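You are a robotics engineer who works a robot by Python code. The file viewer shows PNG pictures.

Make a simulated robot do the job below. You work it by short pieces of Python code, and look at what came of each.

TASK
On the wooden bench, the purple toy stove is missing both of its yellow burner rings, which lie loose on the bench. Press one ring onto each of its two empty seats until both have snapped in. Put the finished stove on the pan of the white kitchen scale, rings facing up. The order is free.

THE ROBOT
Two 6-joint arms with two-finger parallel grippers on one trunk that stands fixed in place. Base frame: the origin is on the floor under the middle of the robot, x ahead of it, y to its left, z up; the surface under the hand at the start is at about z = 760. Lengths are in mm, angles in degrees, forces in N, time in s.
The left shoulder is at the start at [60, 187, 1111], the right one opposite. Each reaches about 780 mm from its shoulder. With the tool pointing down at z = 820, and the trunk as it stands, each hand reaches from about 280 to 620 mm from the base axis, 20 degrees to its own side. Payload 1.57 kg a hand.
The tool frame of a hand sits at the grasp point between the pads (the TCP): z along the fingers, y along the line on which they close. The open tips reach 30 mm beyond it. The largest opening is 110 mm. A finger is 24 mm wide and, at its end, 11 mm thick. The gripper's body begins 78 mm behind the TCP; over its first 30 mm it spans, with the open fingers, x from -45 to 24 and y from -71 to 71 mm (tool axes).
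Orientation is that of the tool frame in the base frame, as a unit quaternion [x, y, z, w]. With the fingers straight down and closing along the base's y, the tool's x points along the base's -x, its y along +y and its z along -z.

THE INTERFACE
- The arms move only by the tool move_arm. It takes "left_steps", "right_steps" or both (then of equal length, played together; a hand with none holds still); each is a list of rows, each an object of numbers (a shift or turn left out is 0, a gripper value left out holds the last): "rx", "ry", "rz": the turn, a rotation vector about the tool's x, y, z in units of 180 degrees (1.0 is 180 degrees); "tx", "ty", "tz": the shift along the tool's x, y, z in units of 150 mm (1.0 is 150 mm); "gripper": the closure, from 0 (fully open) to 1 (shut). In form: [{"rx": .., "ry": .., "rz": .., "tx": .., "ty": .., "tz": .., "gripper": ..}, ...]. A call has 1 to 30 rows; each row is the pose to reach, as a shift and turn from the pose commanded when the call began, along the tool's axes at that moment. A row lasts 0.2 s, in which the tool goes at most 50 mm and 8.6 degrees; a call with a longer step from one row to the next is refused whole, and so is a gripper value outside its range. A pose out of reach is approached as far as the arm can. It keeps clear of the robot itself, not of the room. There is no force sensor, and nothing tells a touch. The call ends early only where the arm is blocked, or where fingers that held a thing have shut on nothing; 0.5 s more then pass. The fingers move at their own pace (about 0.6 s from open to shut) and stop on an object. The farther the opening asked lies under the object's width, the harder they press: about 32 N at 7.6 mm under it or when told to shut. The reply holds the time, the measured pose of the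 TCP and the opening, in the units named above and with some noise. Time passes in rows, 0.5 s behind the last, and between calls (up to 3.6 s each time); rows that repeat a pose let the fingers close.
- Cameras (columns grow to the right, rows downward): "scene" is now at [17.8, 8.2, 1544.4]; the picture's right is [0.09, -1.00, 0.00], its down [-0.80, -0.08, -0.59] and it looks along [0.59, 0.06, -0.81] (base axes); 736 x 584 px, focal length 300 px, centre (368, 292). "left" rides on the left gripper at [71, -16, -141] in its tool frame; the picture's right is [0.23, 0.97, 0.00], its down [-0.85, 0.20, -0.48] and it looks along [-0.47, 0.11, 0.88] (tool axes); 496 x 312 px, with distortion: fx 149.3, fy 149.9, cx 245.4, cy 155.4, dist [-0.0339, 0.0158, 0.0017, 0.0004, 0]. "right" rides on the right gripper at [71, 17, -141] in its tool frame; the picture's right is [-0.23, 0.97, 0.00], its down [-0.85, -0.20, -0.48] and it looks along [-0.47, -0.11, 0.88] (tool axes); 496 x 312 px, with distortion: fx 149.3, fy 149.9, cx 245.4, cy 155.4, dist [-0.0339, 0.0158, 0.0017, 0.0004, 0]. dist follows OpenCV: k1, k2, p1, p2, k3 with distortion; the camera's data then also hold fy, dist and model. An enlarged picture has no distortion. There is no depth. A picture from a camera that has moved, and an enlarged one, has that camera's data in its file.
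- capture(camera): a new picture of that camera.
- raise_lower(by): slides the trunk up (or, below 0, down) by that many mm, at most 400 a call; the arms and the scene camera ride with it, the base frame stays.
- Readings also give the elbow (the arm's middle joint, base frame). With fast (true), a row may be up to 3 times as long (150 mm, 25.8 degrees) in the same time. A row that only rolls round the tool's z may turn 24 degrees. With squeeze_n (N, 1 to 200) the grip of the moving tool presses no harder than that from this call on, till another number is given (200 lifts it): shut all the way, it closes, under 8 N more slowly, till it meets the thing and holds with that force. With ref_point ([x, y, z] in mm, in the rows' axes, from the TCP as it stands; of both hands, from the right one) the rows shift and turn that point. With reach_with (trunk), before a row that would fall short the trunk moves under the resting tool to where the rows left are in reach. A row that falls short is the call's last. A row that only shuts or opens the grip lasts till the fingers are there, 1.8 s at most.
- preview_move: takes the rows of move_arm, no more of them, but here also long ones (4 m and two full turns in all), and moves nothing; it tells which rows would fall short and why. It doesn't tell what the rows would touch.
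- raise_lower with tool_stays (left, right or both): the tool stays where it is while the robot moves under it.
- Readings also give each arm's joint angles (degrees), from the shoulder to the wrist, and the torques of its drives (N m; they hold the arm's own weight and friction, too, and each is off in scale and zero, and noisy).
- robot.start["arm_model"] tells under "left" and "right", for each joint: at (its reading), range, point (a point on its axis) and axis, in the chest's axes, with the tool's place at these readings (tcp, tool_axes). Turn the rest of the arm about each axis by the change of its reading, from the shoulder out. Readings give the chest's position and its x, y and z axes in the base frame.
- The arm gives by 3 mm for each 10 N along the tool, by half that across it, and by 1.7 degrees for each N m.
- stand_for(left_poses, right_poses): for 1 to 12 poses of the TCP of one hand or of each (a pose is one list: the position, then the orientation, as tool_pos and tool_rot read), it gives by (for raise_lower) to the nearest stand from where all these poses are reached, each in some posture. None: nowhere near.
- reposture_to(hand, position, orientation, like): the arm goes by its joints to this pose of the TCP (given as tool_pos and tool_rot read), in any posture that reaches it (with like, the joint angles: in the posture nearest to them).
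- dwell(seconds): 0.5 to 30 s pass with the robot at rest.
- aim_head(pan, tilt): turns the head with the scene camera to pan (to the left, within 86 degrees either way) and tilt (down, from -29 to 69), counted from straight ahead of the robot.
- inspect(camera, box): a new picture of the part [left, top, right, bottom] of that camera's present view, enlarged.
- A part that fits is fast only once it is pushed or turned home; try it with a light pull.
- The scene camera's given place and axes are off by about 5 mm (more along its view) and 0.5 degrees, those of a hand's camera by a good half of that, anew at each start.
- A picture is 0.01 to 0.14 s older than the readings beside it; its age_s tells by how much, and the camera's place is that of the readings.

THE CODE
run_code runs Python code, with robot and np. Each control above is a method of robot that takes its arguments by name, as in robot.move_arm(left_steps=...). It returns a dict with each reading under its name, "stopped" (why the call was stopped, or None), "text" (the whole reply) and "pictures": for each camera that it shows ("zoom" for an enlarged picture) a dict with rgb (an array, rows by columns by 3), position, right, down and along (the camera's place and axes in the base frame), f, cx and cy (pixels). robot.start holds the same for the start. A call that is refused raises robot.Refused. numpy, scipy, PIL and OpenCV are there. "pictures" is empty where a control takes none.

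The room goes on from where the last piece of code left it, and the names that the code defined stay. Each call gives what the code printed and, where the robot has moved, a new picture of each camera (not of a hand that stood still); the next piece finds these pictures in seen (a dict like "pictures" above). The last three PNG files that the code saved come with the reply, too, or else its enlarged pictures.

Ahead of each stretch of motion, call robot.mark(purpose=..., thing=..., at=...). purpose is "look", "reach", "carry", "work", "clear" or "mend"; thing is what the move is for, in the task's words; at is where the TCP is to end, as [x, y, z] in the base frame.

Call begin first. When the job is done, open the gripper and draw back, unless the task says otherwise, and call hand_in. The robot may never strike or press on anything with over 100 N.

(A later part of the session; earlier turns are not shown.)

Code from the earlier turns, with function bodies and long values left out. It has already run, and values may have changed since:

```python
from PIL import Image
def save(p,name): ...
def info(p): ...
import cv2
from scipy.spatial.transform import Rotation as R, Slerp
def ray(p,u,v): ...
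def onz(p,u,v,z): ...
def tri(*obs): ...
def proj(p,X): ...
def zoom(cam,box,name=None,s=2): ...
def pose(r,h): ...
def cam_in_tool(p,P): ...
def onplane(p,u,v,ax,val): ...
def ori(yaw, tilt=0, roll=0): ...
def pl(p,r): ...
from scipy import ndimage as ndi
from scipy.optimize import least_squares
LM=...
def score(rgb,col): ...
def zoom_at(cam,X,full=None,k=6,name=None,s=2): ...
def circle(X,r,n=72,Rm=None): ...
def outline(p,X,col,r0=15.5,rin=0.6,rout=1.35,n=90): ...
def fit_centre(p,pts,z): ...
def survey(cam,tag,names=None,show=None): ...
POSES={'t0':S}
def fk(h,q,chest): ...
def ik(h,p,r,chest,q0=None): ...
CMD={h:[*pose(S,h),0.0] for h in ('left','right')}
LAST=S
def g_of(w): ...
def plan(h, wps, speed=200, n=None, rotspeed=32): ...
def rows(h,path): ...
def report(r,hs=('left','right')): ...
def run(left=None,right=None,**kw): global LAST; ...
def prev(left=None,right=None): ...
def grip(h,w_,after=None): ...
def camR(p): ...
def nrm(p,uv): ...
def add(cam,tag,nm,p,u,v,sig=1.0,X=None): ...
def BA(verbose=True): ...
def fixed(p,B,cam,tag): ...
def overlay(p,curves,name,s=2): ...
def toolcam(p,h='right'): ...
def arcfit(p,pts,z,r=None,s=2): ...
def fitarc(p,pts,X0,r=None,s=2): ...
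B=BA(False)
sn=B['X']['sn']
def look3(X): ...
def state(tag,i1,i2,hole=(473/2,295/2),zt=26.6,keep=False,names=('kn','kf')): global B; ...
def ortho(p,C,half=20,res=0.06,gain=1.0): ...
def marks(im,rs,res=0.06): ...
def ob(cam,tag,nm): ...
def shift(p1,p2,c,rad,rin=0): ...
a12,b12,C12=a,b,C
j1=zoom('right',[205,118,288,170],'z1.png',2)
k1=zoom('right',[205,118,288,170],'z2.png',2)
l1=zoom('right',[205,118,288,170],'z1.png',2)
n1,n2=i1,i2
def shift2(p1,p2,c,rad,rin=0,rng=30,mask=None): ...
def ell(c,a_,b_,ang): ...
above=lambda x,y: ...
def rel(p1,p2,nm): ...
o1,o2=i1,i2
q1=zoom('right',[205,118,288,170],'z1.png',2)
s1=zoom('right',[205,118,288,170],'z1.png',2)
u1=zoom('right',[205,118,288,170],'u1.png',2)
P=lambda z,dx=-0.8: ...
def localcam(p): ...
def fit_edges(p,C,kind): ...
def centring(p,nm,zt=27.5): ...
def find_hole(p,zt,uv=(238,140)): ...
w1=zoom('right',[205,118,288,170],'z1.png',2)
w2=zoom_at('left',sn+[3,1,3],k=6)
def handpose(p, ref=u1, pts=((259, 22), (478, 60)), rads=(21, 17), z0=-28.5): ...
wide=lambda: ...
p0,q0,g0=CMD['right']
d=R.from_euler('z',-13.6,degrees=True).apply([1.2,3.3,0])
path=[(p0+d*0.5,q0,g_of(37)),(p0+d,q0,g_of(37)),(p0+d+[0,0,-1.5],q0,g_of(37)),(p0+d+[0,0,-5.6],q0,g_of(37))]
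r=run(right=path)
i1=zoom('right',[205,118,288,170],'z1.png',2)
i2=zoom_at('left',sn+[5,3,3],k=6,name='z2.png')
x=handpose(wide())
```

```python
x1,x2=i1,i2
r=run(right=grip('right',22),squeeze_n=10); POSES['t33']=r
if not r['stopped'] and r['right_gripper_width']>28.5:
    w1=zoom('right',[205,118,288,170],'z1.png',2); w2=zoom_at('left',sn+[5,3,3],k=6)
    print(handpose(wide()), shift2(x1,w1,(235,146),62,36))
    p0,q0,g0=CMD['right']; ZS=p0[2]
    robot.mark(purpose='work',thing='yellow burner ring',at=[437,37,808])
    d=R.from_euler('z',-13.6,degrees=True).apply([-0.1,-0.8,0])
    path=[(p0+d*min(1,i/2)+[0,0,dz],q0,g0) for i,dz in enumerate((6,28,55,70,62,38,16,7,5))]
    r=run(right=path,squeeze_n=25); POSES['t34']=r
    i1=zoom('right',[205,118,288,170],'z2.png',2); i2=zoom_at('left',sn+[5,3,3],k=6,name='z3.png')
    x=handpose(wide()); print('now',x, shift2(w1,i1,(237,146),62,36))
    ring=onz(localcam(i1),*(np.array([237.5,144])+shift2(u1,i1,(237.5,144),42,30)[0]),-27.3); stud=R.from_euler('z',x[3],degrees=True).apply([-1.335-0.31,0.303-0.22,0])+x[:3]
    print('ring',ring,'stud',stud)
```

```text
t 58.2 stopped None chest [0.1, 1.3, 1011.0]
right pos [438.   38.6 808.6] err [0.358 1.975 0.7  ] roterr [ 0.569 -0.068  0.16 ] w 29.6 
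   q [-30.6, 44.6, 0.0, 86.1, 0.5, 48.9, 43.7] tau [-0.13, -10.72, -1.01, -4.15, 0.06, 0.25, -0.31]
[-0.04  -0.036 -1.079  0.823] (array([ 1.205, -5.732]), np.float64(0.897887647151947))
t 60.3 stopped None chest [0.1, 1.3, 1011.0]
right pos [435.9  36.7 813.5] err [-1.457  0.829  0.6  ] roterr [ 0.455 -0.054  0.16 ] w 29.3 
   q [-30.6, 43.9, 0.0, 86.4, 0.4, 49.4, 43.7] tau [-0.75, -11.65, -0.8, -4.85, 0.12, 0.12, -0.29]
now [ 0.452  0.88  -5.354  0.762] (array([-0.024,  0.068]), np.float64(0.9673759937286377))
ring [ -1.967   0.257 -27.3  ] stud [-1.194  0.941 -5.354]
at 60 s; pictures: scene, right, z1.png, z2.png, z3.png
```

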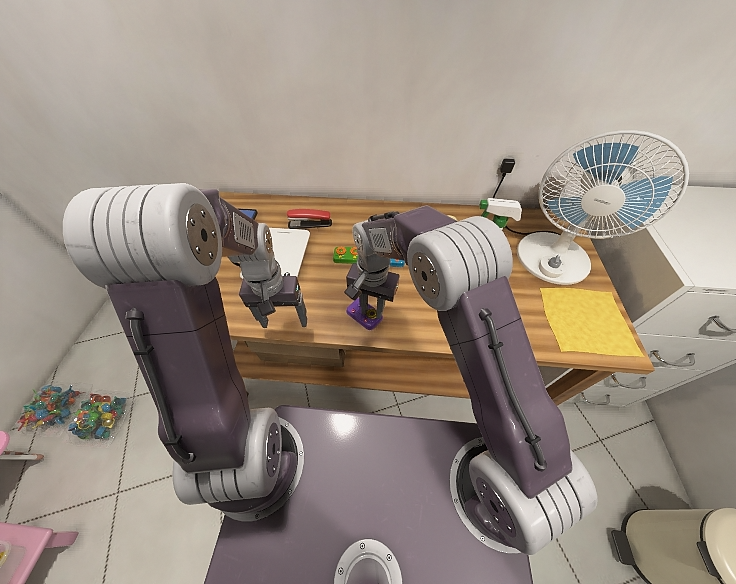

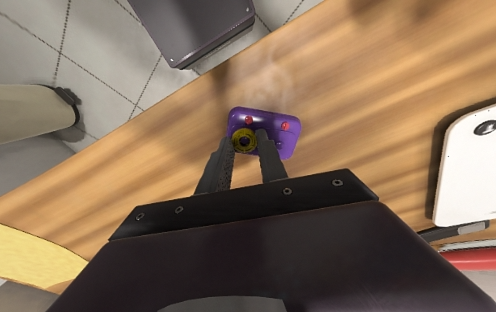

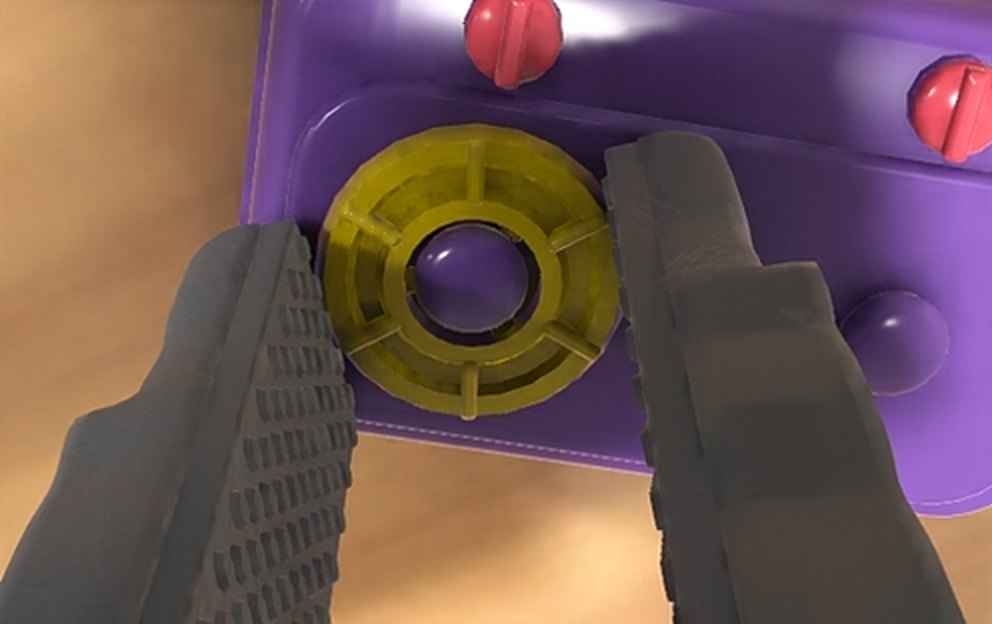

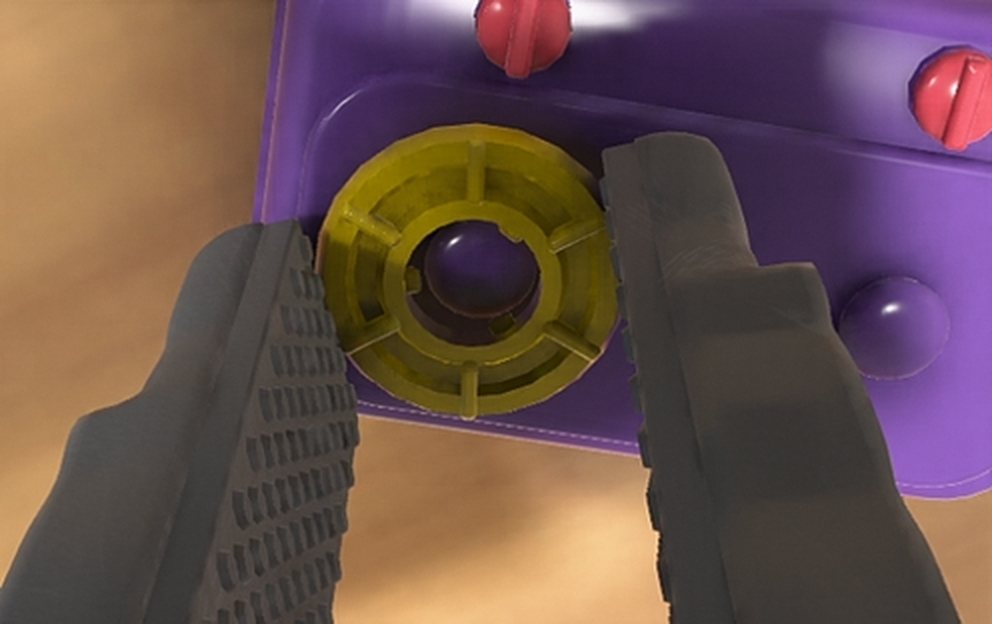

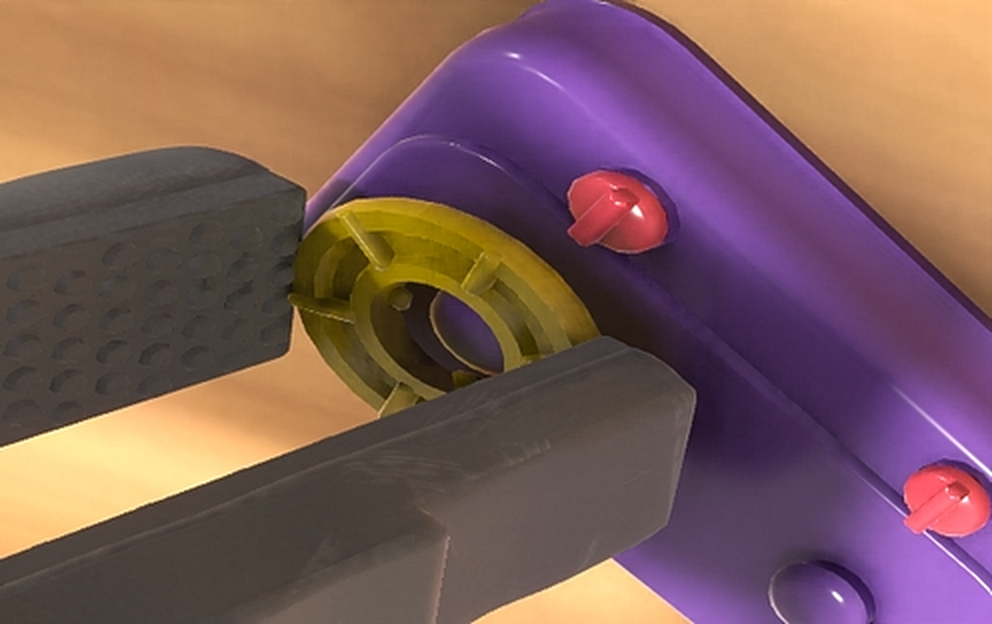

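```python
p0,q0,g0=CMD['right']
d=R.from_euler('z',-13.6,degrees=True).apply([0.2,0.5,0]); XY=(p0+d)[:2]
def goz(zs,**kw):
    p0,q0,g0=CMD['right']; return run(right=[(np.array([XY[0],XY[1],z]),q0,g0) for z in zs],**kw)
def status():
    global i1,i2
    i1=zoom('right',[205,118,288,170],'z1.png',2); i2=zoom_at('left',sn+[5,3,3],k=6,name='z2.png')
    print('stove in hand',handpose(wide()),'(seated ~ -1.08)  ring in grip',shift2(w1,i1,(237,142),62,36,rng=8)[0]); centring(i1,'now',28.4)
r=goz((811.5,810,808.5,807.2,806.3,806.3)); status()
```

```text
t 61.6 stopped None chest [-0.3, 1.0, 1011.1]
right pos [436.2  38.1 808.8] err [-1.469  1.79   2.5  ] roterr [ 0.455 -0.054  0.16 ] w 29.3 
   q [-30.6, 44.7, 0.0, 86.1, 0.4, 48.9, 43.8] tau [-1.18, -9.55, -0.9, -4.09, 0.31, 0.11, -0.32]
stove in hand [-0.213  0.415 -0.878  0.842] (seated ~ -1.08)  ring in grip [-0.043  0.026]
now hole r 6.88 stud-hole [-0.678  0.368] ring-stud (d=1.5) [ 0.039 -0.206]
at 62 s; pictures: scene, right, z1.png, z2.png
```

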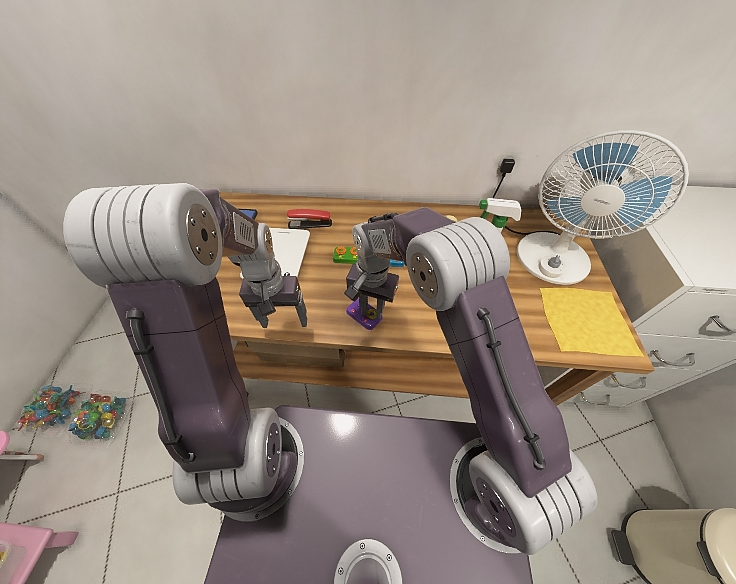

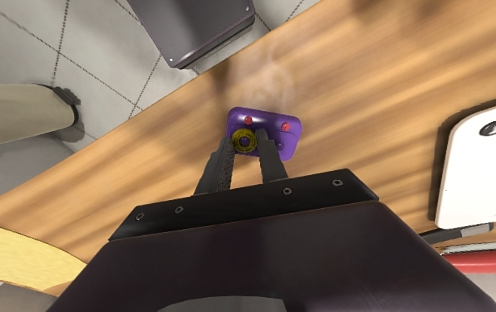

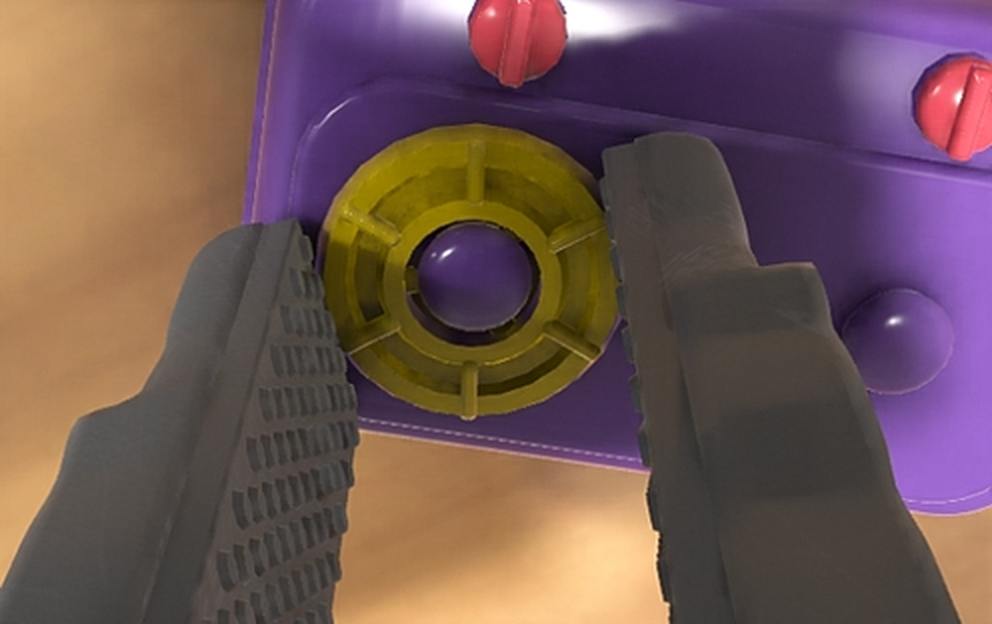

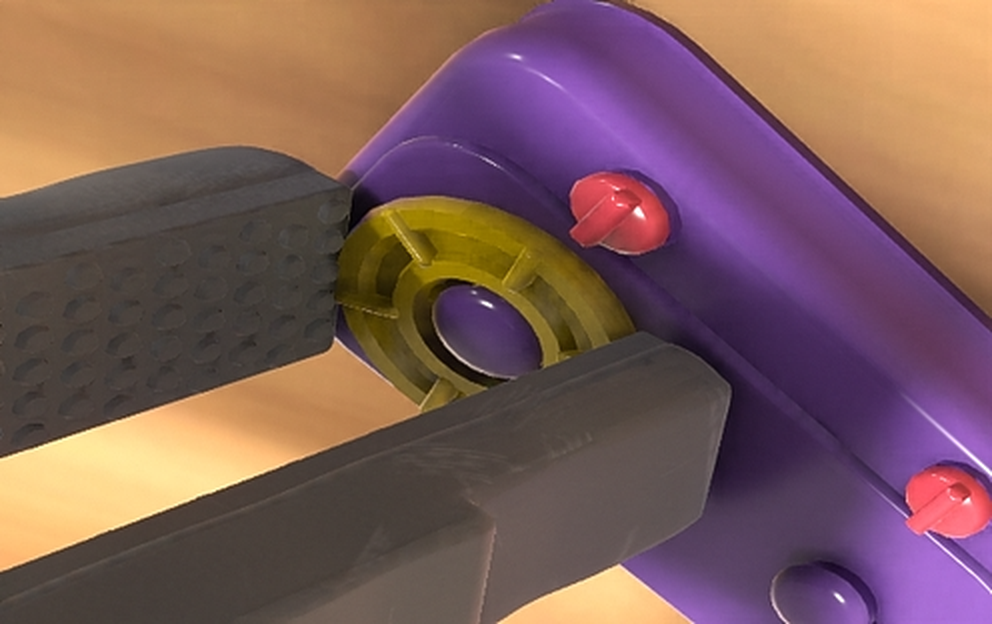

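```python
r=goz((808,809.3,810.3)); status()
```

```text
t 62.6 stopped None chest [0.1, 1.3, 1010.9]
right pos [438.   37.4 810.9] err [0.331 1.09  0.6  ] roterr [ 0.455 -0.054  0.16 ] w 29.3 
   q [-30.6, 44.4, 0.0, 86.2, 0.4, 49.1, 43.8] tau [-0.95, -11.74, -1.08, -4.98, 0.12, 0.21, -0.3]
stove in hand [ 0.402 -0.194 -2.889  0.784] (seated ~ -1.08)  ring in grip [-0.044  0.025]
now hole r 6.87 stud-hole [-1.056  0.006] ring-stud (d=1.5) [0.417 0.156]
at 63 s; pictures: scene, z1.png, z2.png
```

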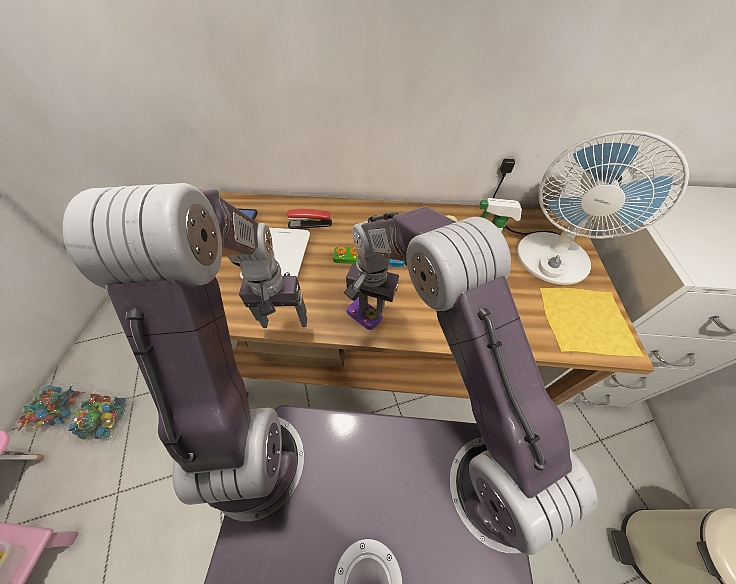

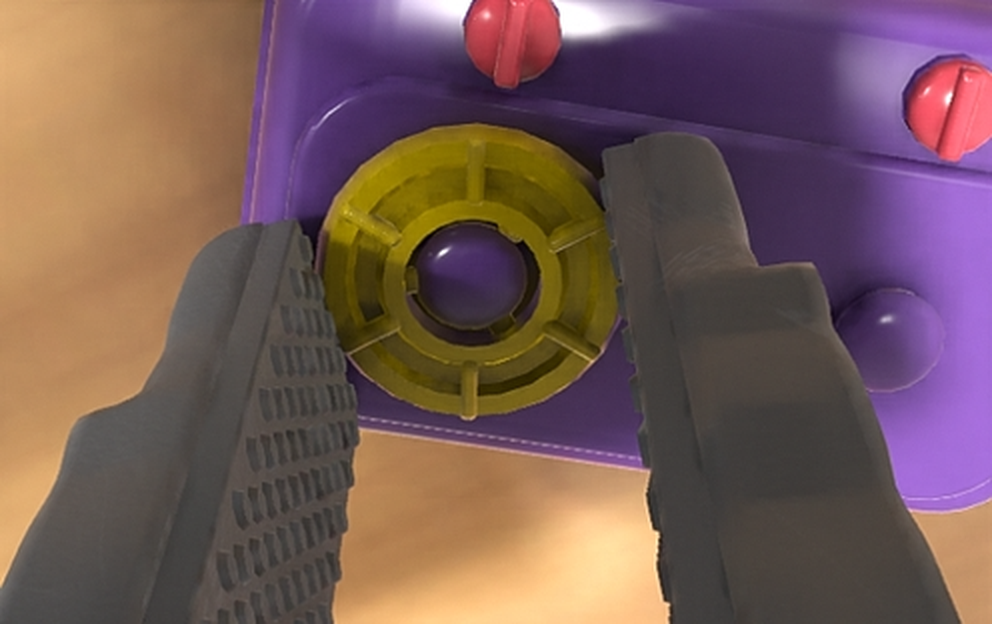

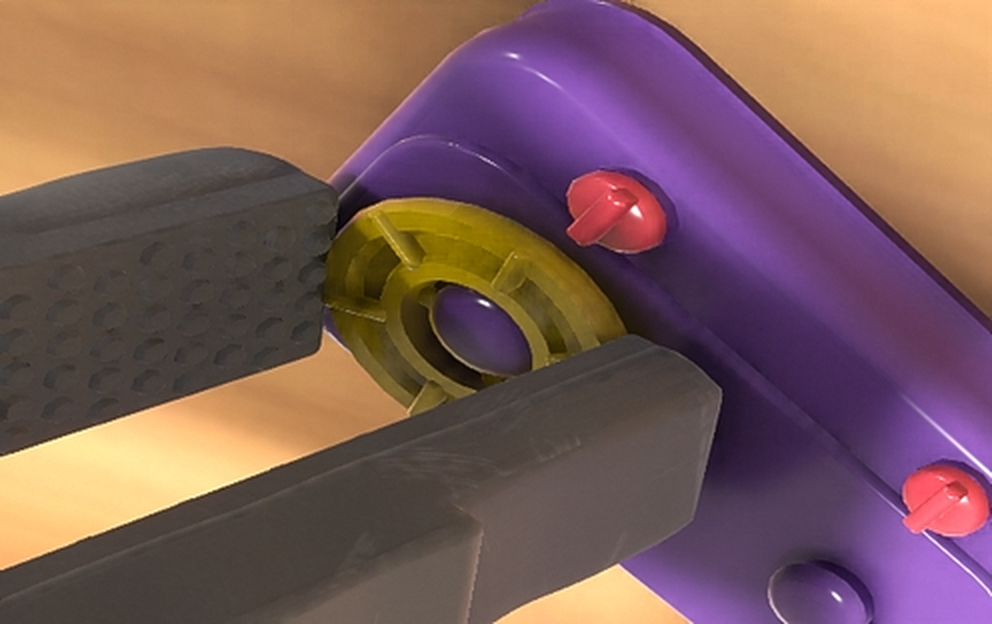

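```python
r=goz((808,806,805,804.2,804.2)); status()
r=goz((806.5,808.5,810.2)); status()
```

```text
t 63.7 stopped None chest [0.0, 1.4, 1010.8]
right pos [436.9  37.5 808.6] err [-0.769  1.19   4.4  ] roterr [ 0.569 -0.068  0.16 ] w 29.3 
   q [-30.5, 44.6, 0.0, 86.3, 0.5, 48.6, 43.6] tau [-0.81, -7.62, -0.93, -3.2, 0.01, 0.12, -0.29]
stove in hand [ 0.257  0.24  -1.004  0.889] (seated ~ -1.08)  ring in grip [-0.028  0.031]
now hole r 6.85 stud-hole [-0.336  0.156] ring-stud (d=1.5) [-0.303  0.006]
t 64.8 stopped None chest [1.1, 0.3, 1011.7]
right pos [438.   37.3 810.5] err [0.331 0.99  0.3  ] roterr [ 0.455 -0.054  0.16 ] w 29.3 
   q [-30.5, 44.3, 0.0, 86.3, 0.4, 49.0, 43.7] tau [-1.37, -10.86, -1.0, -5.39, 0.11, 0.27, -0.23]
stove in hand [ 0.192  0.598 -2.614  0.716] (seated ~ -1.08)  ring in grip [-0.033  0.024]
now hole r 6.85 stud-hole [-1.136  0.639] ring-stud (d=1.5) [ 0.497 -0.476]
at 65 s; pictures: scene, z1.png, z2.png
```

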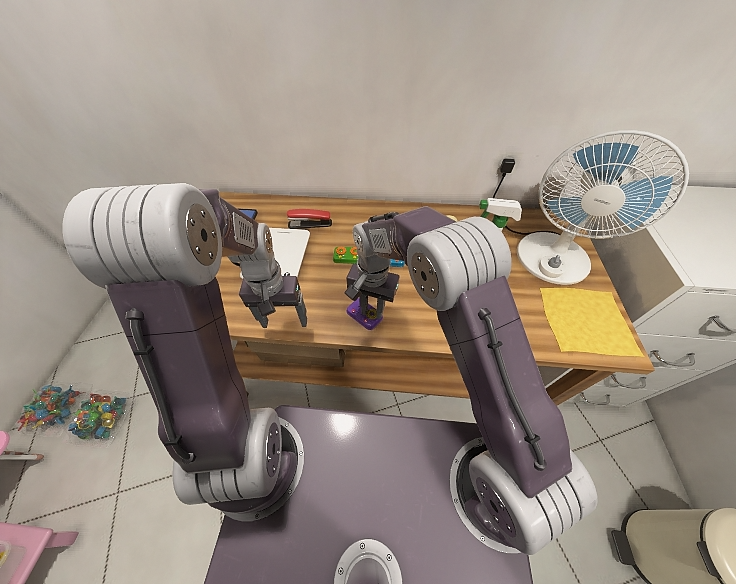

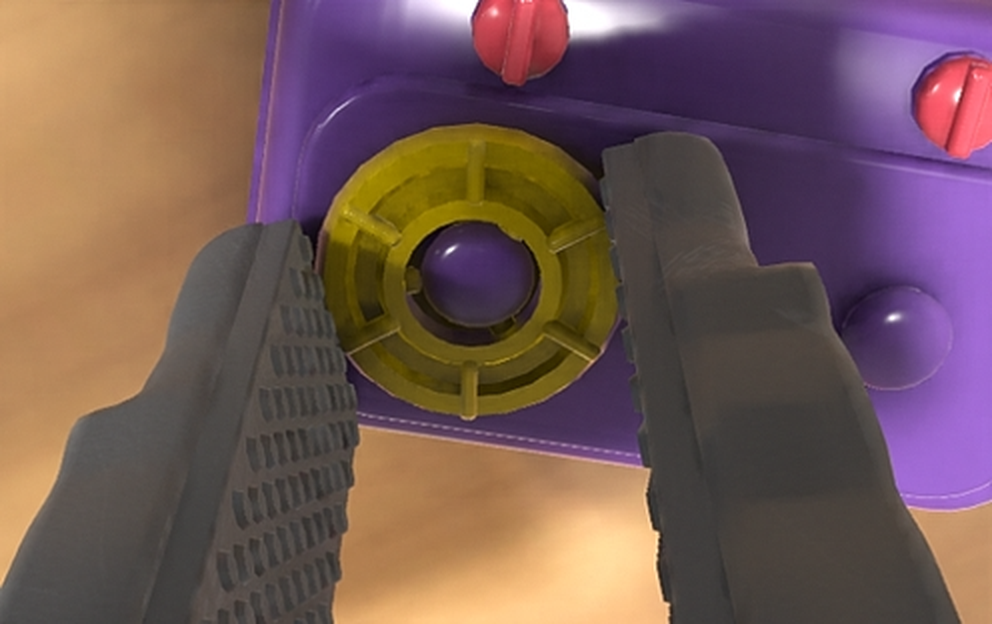

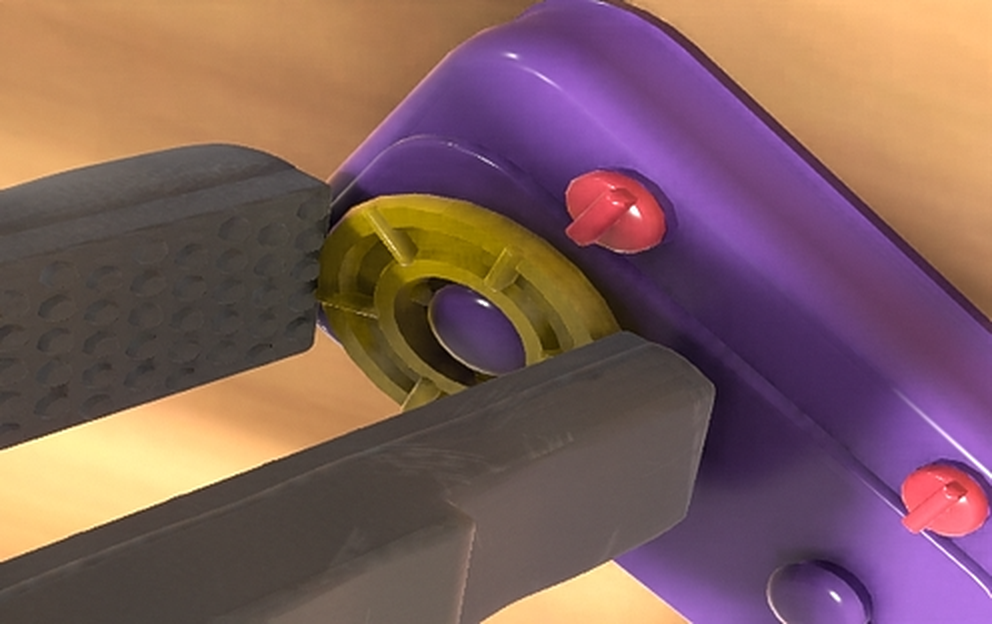

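```python
p=wide(); x=handpose(p); q=localcam(p); zs=-27.3-1.3+x[2]
def find_stud(q,uv,z):
    from scipy.optimize import minimize
    C=onz(q,*uv,z); res=0.05; im=ortho(q,C,10,res).astype(np.float32); n=im.shape[0]
    L=np.log(im+6); sat=L[...,1]-L[...,2]; sat=cv2.GaussianBlur(sat,(0,0),2)-cv2.GaussianBlur(sat,(0,0),10)
    g=np.log(im[...,1]+6); g=cv2.GaussianBlur(g,(0,0),2)-cv2.GaussianBlur(g,(0,0),8); F=sat+g
    A=np.linspace(0,2*np.pi,120,endpoint=False)
    f=lambda x:-np.tanh(15*ndi.map_coordinates(F,[n/2-(x[0]+5.8*np.cos(A))/res,n/2-(x[1]+5.8*np.sin(A))/res],order=1)).mean()
    b=min(((f((i,j)),i,j) for i in np.arange(-2,2.01,0.1) for j in np.arange(-2,2.01,0.1))); s=minimize(f,b[1:],method='Nelder-Mead').x
    vis=(255*(im/255).clip(0,1)**0.6).astype(np.uint8)
    for t in A[::5]: cv2.circle(vis,(int(round(n/2-(s[1]+6.1*np.sin(t))/res)),int(round(n/2-(s[0]+6.1*np.cos(t))/res))),1,(0,255,0),-1)
    return C+[s[0],s[1],0],vis
S2,vis=find_stud(localcam(i1),(897/2,338/2),zs); Image.fromarray(vis).save('z3.png')
RING=onz(localcam(i1),472/2,283/2,-28.4); print('far stud in hand',S2,'ring in hand',RING)
p0,q0,g0=CMD['right']; d=R.from_euler('z',-13.45,degrees=True).apply(S2-RING); d[2]=0; print(d)
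tgt=p0+d; tgt[2]=813.2
robot.mark(purpose='carry',thing='yellow burner ring',at=[float(round(v)) for v in tgt])
r=run(right=plan('right',[(p0+[0,0,12],None,None),(p0+d/2+[0,0,22],None,None),(tgt+[0,0,10],None,None),(tgt,None,None)],speed=80)); POSES['t40']=r
i1=zoom('right',[205,118,288,170],'z1.png',2); i2=zoom_at('left',np.r_[tgt[:2],782],k=6,name='z2.png')
```

```text
far stud in hand [ 15.807  40.694 -31.21 ] ring in hand [ -1.466   0.017 -28.4  ]
[26.261 35.543  0.   ]
t 66.5 stopped None chest [1.2, 0.4, 1011.8]
right pos [463.7  74.2 813.1] err [-0.23   2.346 -0.1  ] roterr [0.469 0.06  0.16 ] w 29.3 
   q [-32.6, 52.0, 0.0, 69.8, 0.4, 57.9, 45.8] tau [-0.58, -12.71, -0.92, -5.04, 0.13, 0.08, -0.33]
at 67 s; pictures: scene, right, z3.png, z1.png, z2.png
```

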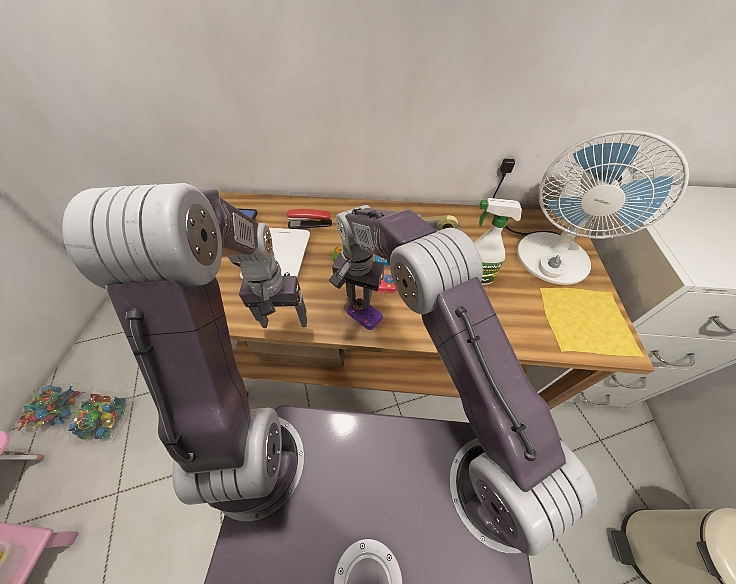

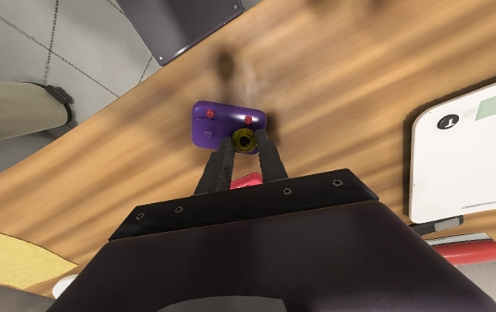

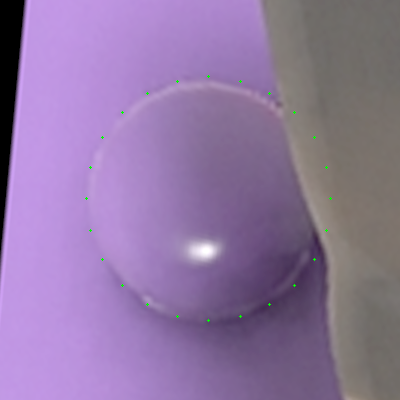

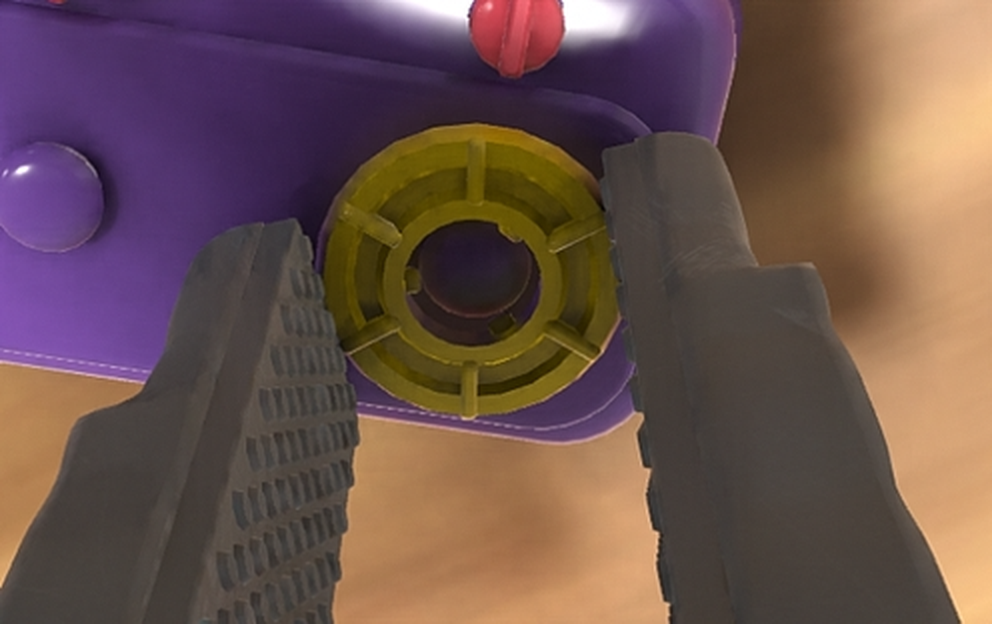

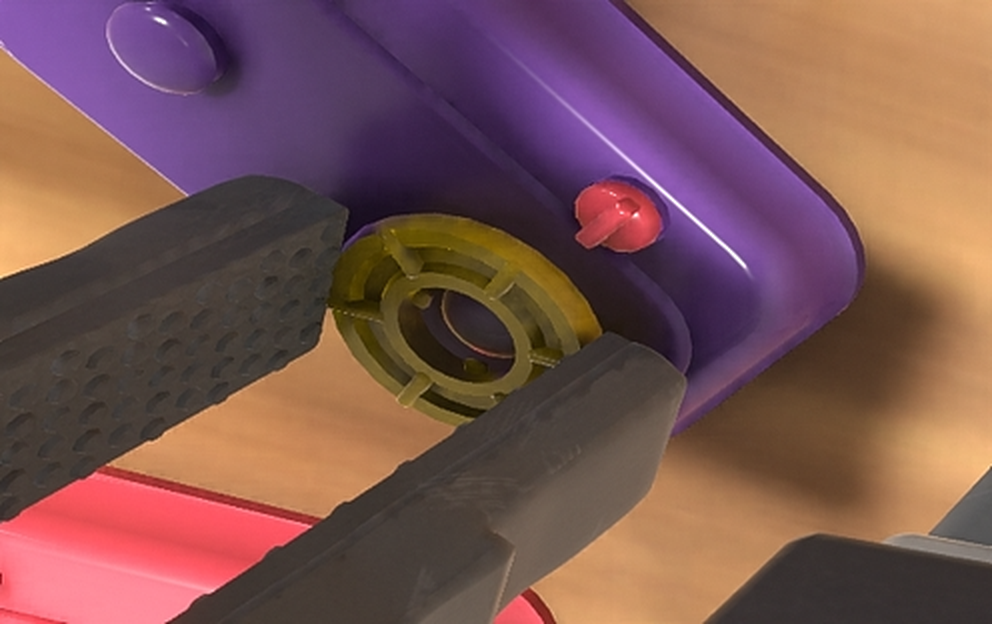

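```python
XY=CMD['right'][0][:2]+[0.1,0.1]
robot.mark(purpose='work',thing='yellow burner ring',at=[464,73,808])
r=goz((811.5,810,808,806,804.2,802.8,802.8))
y1=zoom('right',[205,118,288,170],'z1.png',2); y2=zoom_at('left',np.r_[XY,782],k=6,name='z2.png'); centring(y1,'now',28.4)
print(shift2(w1,y1,(237,142),62,36,rng=8))
```

```text
t 68.0 stopped None chest [-0.1, 0.9, 1011.7]
right pos [463.4  72.6 809.2] err [-0.63   0.646  6.4  ] roterr [ 0.669 -0.195  0.16 ] w 29.3 
   q [-32.6, 52.6, 0.0, 69.9, 0.4, 57.0, 45.7] tau [-0.81, -6.81, -0.91, -2.19, 0.09, 0.04, -0.26]
now hole r 6.87 stud-hole [-0.704  0.105] ring-stud (d=1.5) [0.065 0.057]
(array([-0.098,  0.126]), np.float64(0.9239511489868164))
at 68 s; pictures: scene, right, z1.png, z2.png
```

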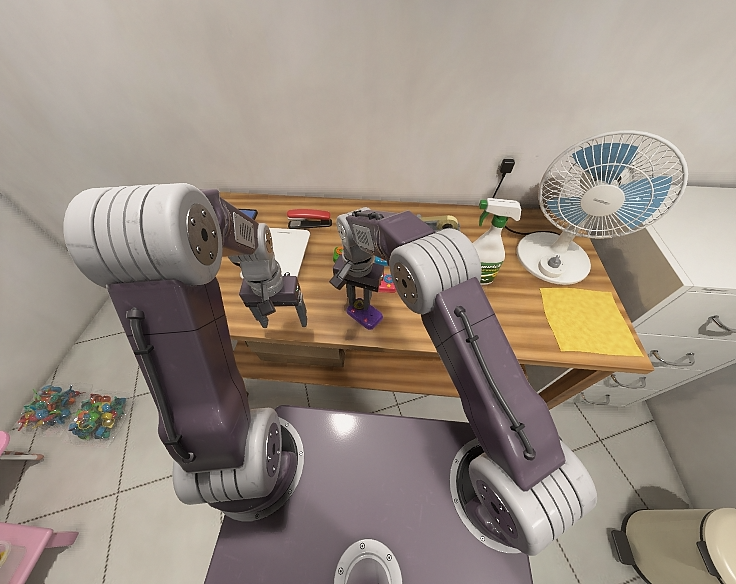

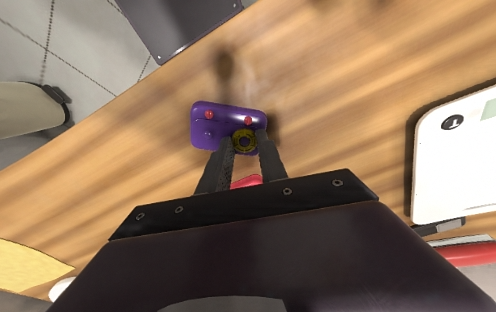

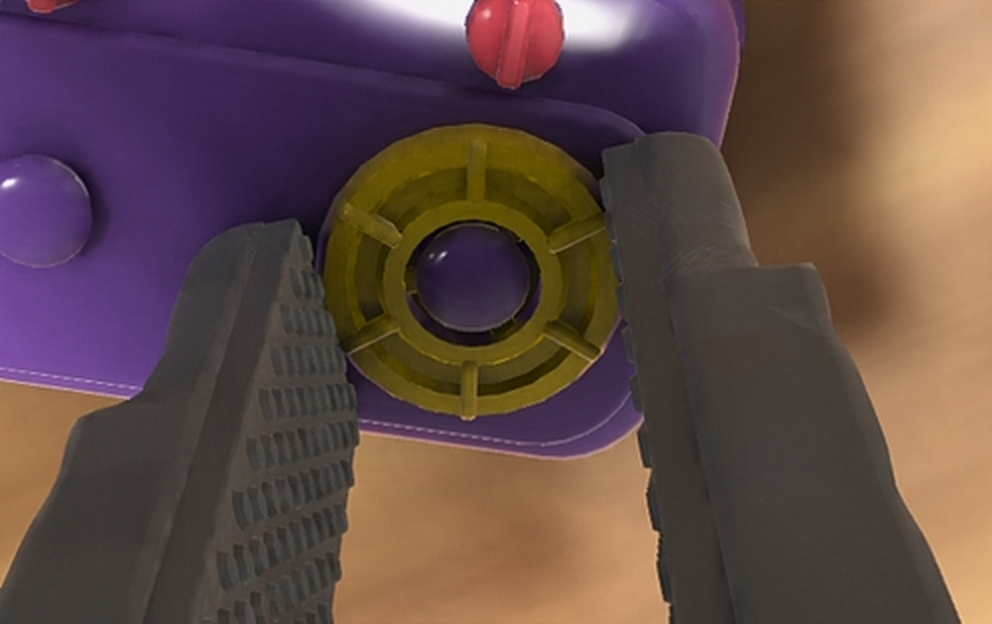

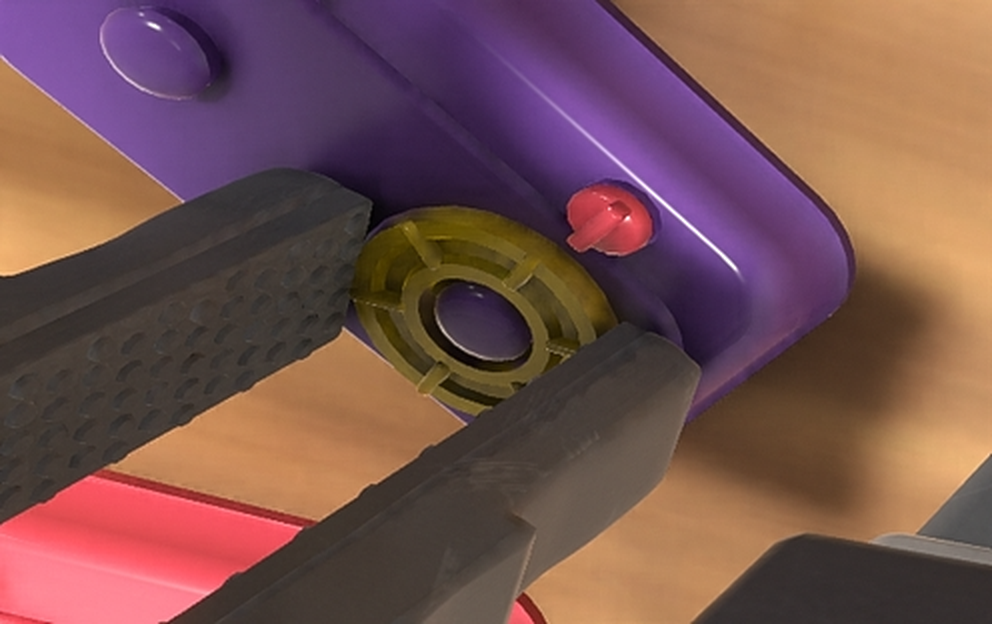

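```python
r=goz((805.5,808,809.5,811))
i1=zoom('right',[205,118,288,170],'z1.png',2); i2=zoom_at('left',np.r_[XY,782],k=6,name='z2.png'); centring(i1,'now',28.4)
print('stove in hand vs pressed',handpose(i1,y1,((257,20),(24,105)),(19,22)))
```

```text
t 69.1 stopped None chest [1.5, 0.2, 1010.6]
right pos [463.2  73.6 811.8] err [-0.83   1.646  0.8  ] roterr [ 0.455 -0.054  0.16 ] w 29.3 
   q [-32.7, 52.2, 0.0, 69.7, 0.4, 57.7, 45.9] tau [-1.01, -12.7, -0.81, -5.58, 0.06, 0.27, -0.22]
now hole r 6.87 stud-hole [-0.728  0.101] ring-stud (d=1.5) [0.089 0.061]
stove in hand vs pressed [ 0.093 -0.061 -0.225 -0.139]
at 69 s; pictures: scene, z1.png, z2.png
```

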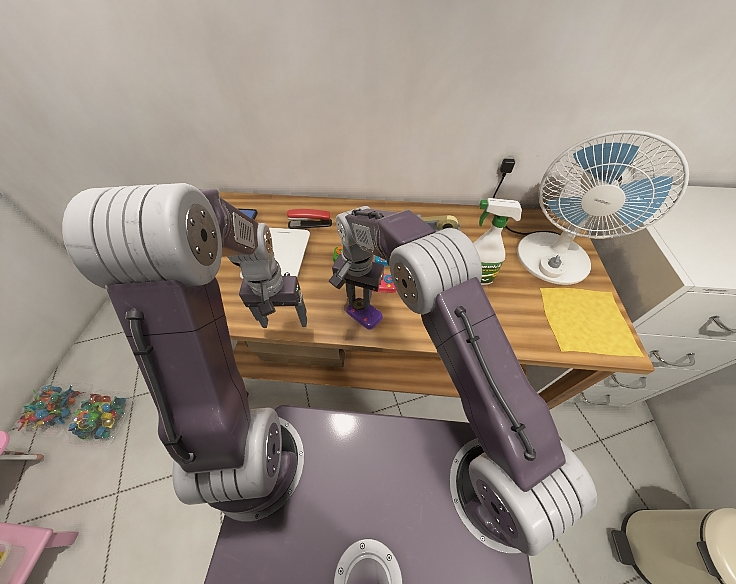

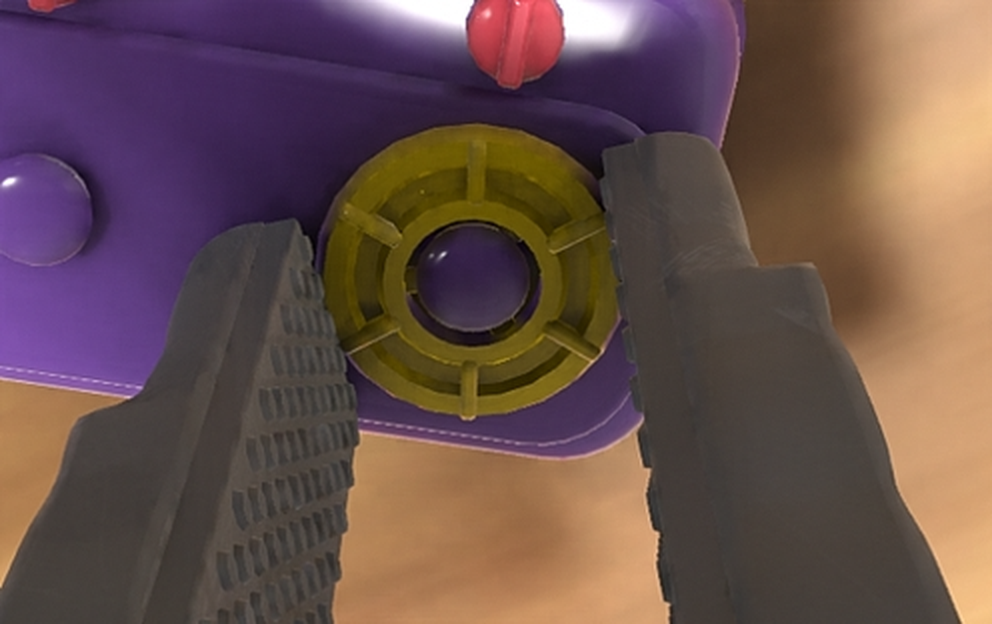

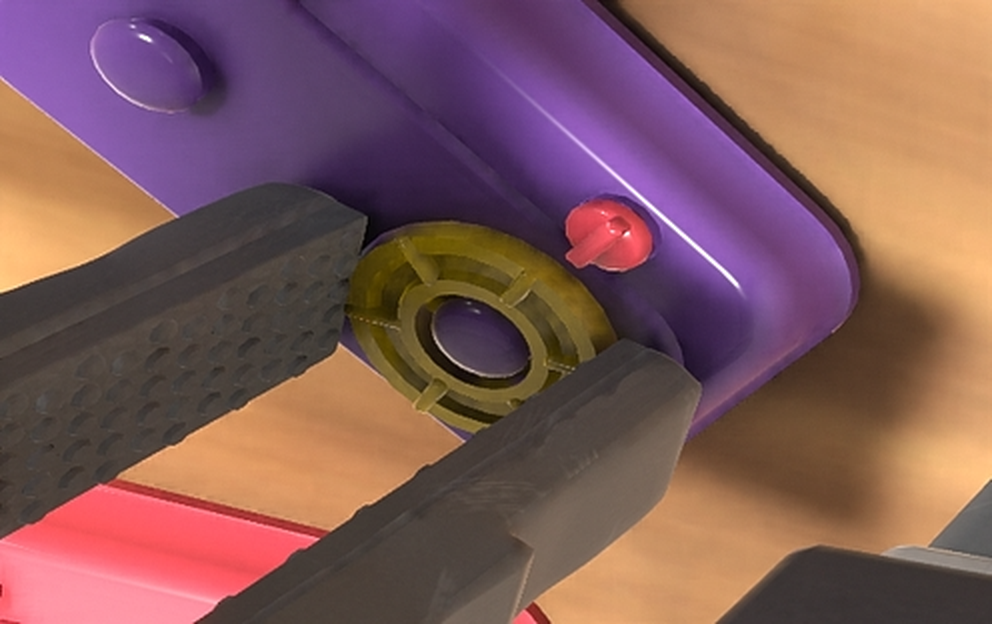

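```python
YF=B['X']['yf'].copy(); print(YF)
def pick_pose(tilt,yaw=8,h=0.7,off=7.0,C=YF,z0=760.2):
    rr=ori(yaw,tilt); a=np.radians(tilt)
    zc=z0+h+(12-off)*np.sin(a)
    return np.array([C[0],C[1],zc])-rr.apply([off,0,30]),rr
for tilt in (7,8,9,10,11,12):
    p,rr=pick_pose(tilt); print(tilt,p,ik('right',p,rr,LAST['chest position']))
    prev(right=[(CMD['right'][0]+[0,0,40],CMD['right'][1],0.6),(p+[-20,0,50],rr,0.6),(p+[0,0,20],rr,0.6),(p,rr,0.6)])
```

```text
[ 623.917 -109.932  761.533]
7 [ 627.176 -109.474  792.139] (array([-7.9, 81.1, -0. , 14.2, -0. , 77.4, -0.1]), 1.62)
every row is in reach
8 [ 626.646 -109.548  792.278] (array([-7.9, 76.2, -0. , 24.6, -0. , 71.3, -0.1]), 0.0)
every row is in reach
9 [ 626.116 -109.623  792.408] (array([-7.9, 72.5, -0. , 32.7, -0. , 65.9, -0.1]), 0.0)
every row is in reach
10 [ 625.584 -109.698  792.528] (array([-7.9, 70. ,  0. , 38.1,  0. , 62. , -0.1]), 0.0)
every row is in reach
11 [ 625.053 -109.772  792.639] (array([-7.9, 67.9, -0. , 42.6,  0. , 58.6, -0.1]), 0.0)
every row is in reach
12 [ 624.52  -109.847  792.739] (array([-7.9, 66.2,  0. , 46.4,  0. , 55.4, -0.1]), 0.0)
every row is in reach
at 69 s; pictures: scene
```

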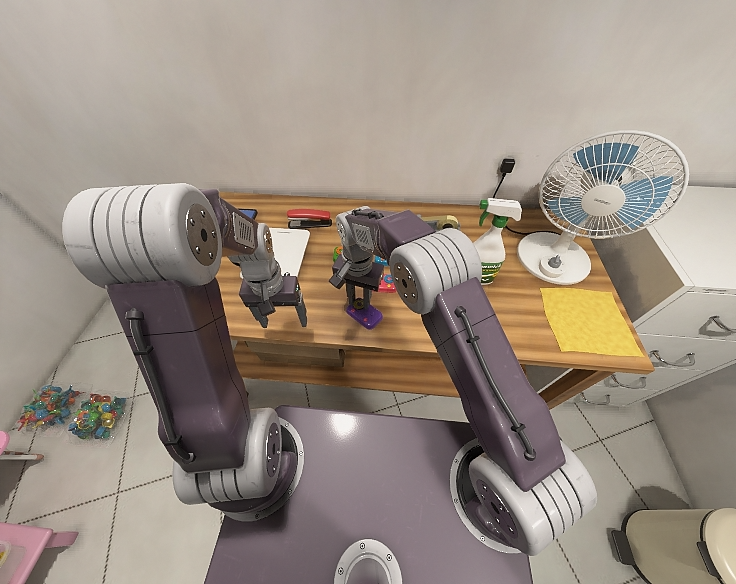

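```python
TILT=9.5
p0,q0,g0=CMD['right']
robot.mark(purpose='clear',thing='yellow burner ring',at=[464,73,809])
r=run(right=grip('right',44,[(np.r_[XY,809.3],q0,g0),(np.r_[XY,808.3],q0,g0)]))
pp,rr=pick_pose(TILT)
robot.mark(purpose='reach',thing='second yellow burner ring',at=[float(round(v)) for v in pp])
path=plan('right',[(np.r_[XY,830]+[2,-2,0],None,None),([530,-35,852],ori(-2,4),None),(pp+[-14,0,38],ori(8,TILT),None),(pp+[0,-1.2,12],rr,None)],speed=180)
prev(right=path)
r=run(right=path); POSES['t41']=r
for n in ('kn','kf'): LM[n+'2']=((B['X'][n]+[5,3,0]).tolist(),'knob')
LM['y1']=([462.5,73,779],'yellow')
survey('right','t41',['yf','pb','br1','br2','go1','go2']); survey('left','t41',['yf','pb','kn2','kf2','y1']); survey('scene','t41',['yf','pb','kn2','kf2','y1'])
B=BA()
i1=zoom('right',[205,112,288,164],'z1.png',2); i2=zoom_at('left',YF+[0,0,5],k=6,name='z2.png'); h1=zoom_at('left',[447,56,778],k=5,name='z3.png')
```

```text
t 70.0 stopped None chest [1.6, 0.3, 1010.7]
right pos [463.6  73.5 809.2] err [-0.43   1.546  0.9  ] roterr [0.469 0.06  0.16 ] w 44.2 
   q [-32.6, 52.7, 0.0, 69.4, 0.4, 57.5, 45.8] tau [-0.85, -12.4, -0.81, -5.21, 0.08, 0.15, -0.26]
every row is in reach
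t 72.8 stopped None chest [1.9, -0.3, 1010.7]
right pos [ 626.3 -109.8  804.6] err [0.45  1.06  0.131] roterr [0.464 0.215 0.097] w 44.2 
   q [-7.5, 69.1, 0.0, 37.0, 0.6, 64.4, -0.8] tau [-0.95, -14.79, -1.0, -5.65, 0.09, -0.11, -0.24]
right yf [ 623.94 -111.01   15.96    0.27    0.03] 0.07 
right pb [557.86   0.45  16.26  -0.44   0.16] 0.11 
right br1 not found
right br2 not found
right go1 not found
right go2 not found
left yf [ 629.4  -118.13   14.89   -0.44   -2.47] 1.89 REJ
left pb [566.55  -6.87  16.74   0.14  -1.26] 0.24 
left kn2 [422.13  48.95   5.22  -0.12  -0.56] 0.36 
left kf2 [448.41  84.52   5.24   0.07  -0.56] 0.37 
left y1 [469.04  69.29  15.42  -0.12  -0.44] 0.23 
scene yf [ 622.51 -109.16   15.34    0.53   -0.16] 0.37 
scene pb [558.04  -1.81  15.55   0.39  -0.04] 0.06 
scene kn2 [416.02  51.98   4.96   0.34  -0.  ] 0.18 
scene kf2 [441.84  87.19   5.02   0.31   0.01] 0.18 
scene y1 [461.56  72.55  14.68   0.3    0.08] 0.14 
left [ 3.876  1.656  0.735  0.097  0.26  -0.097] [0.421 0.4   1.056 0.111 0.095 0.058]
right [-0.295  0.619  5.249 -0.243 -0.16  -0.054] [0.396 0.365 1.056 0.101 0.102 0.071]
scene [ 2.921 -1.745 -6.722 -0.037 -0.221  0.172] [2.167 2.528 1.165 0.175 0.145 0.091]
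br1 [658.461 -21.834 779.347] [0.573 0.358 1.265]
br2 [659.163  22.18  779.43 ] [0.558 0.342 1.249]
kf [438.164  83.775 778.591] [0.385 0.291 1.162]
kf0 [450.141 472.158 780.255] [0.485 0.833 1.826]
kf2 [441.885  87.759 779.301] [0.51  0.392 1.243]
kn [411.45   48.845 778.85 ] [0.358 0.328 1.188]
kn0 [423.844 437.314 779.976] [0.422 0.597 1.684]
kn2 [416.217  52.316 779.221] [0.437 0.438 1.232]
pb [559.342  -1.944 779.528] [0.363 0.207 1.14 ]
sf [458.014  68.574 779.616] [0.565 0.402 1.258]
sn [431.008  33.609 779.933] [0.489 0.437 1.237]
y1 [462.02   73.045 780.399] [0.505 0.382 1.209]
yf [ 623.912 -109.849  762.232] [0.546 0.277 1.265]
yn [ 553.917 -109.884  762.431] [0.444 0.253 1.261]
finger [-0.175  0.972 -0.829] [0.112 0.166 0.967] rms 0.3947076082675379 max obs 0.7461889395534481 fing res [-1.   0.1  0.6  1.1 -0.5 -1.6 -0.1 -0.4  0.3  0.8  0.   0.2  0.4 -0.9 -0.5 -0.2]
max pose corr [0.524 0.942 0.832 0.084 0.065 0.088]
at 73 s; pictures: scene, right, z1.png, z2.png, z3.png
```

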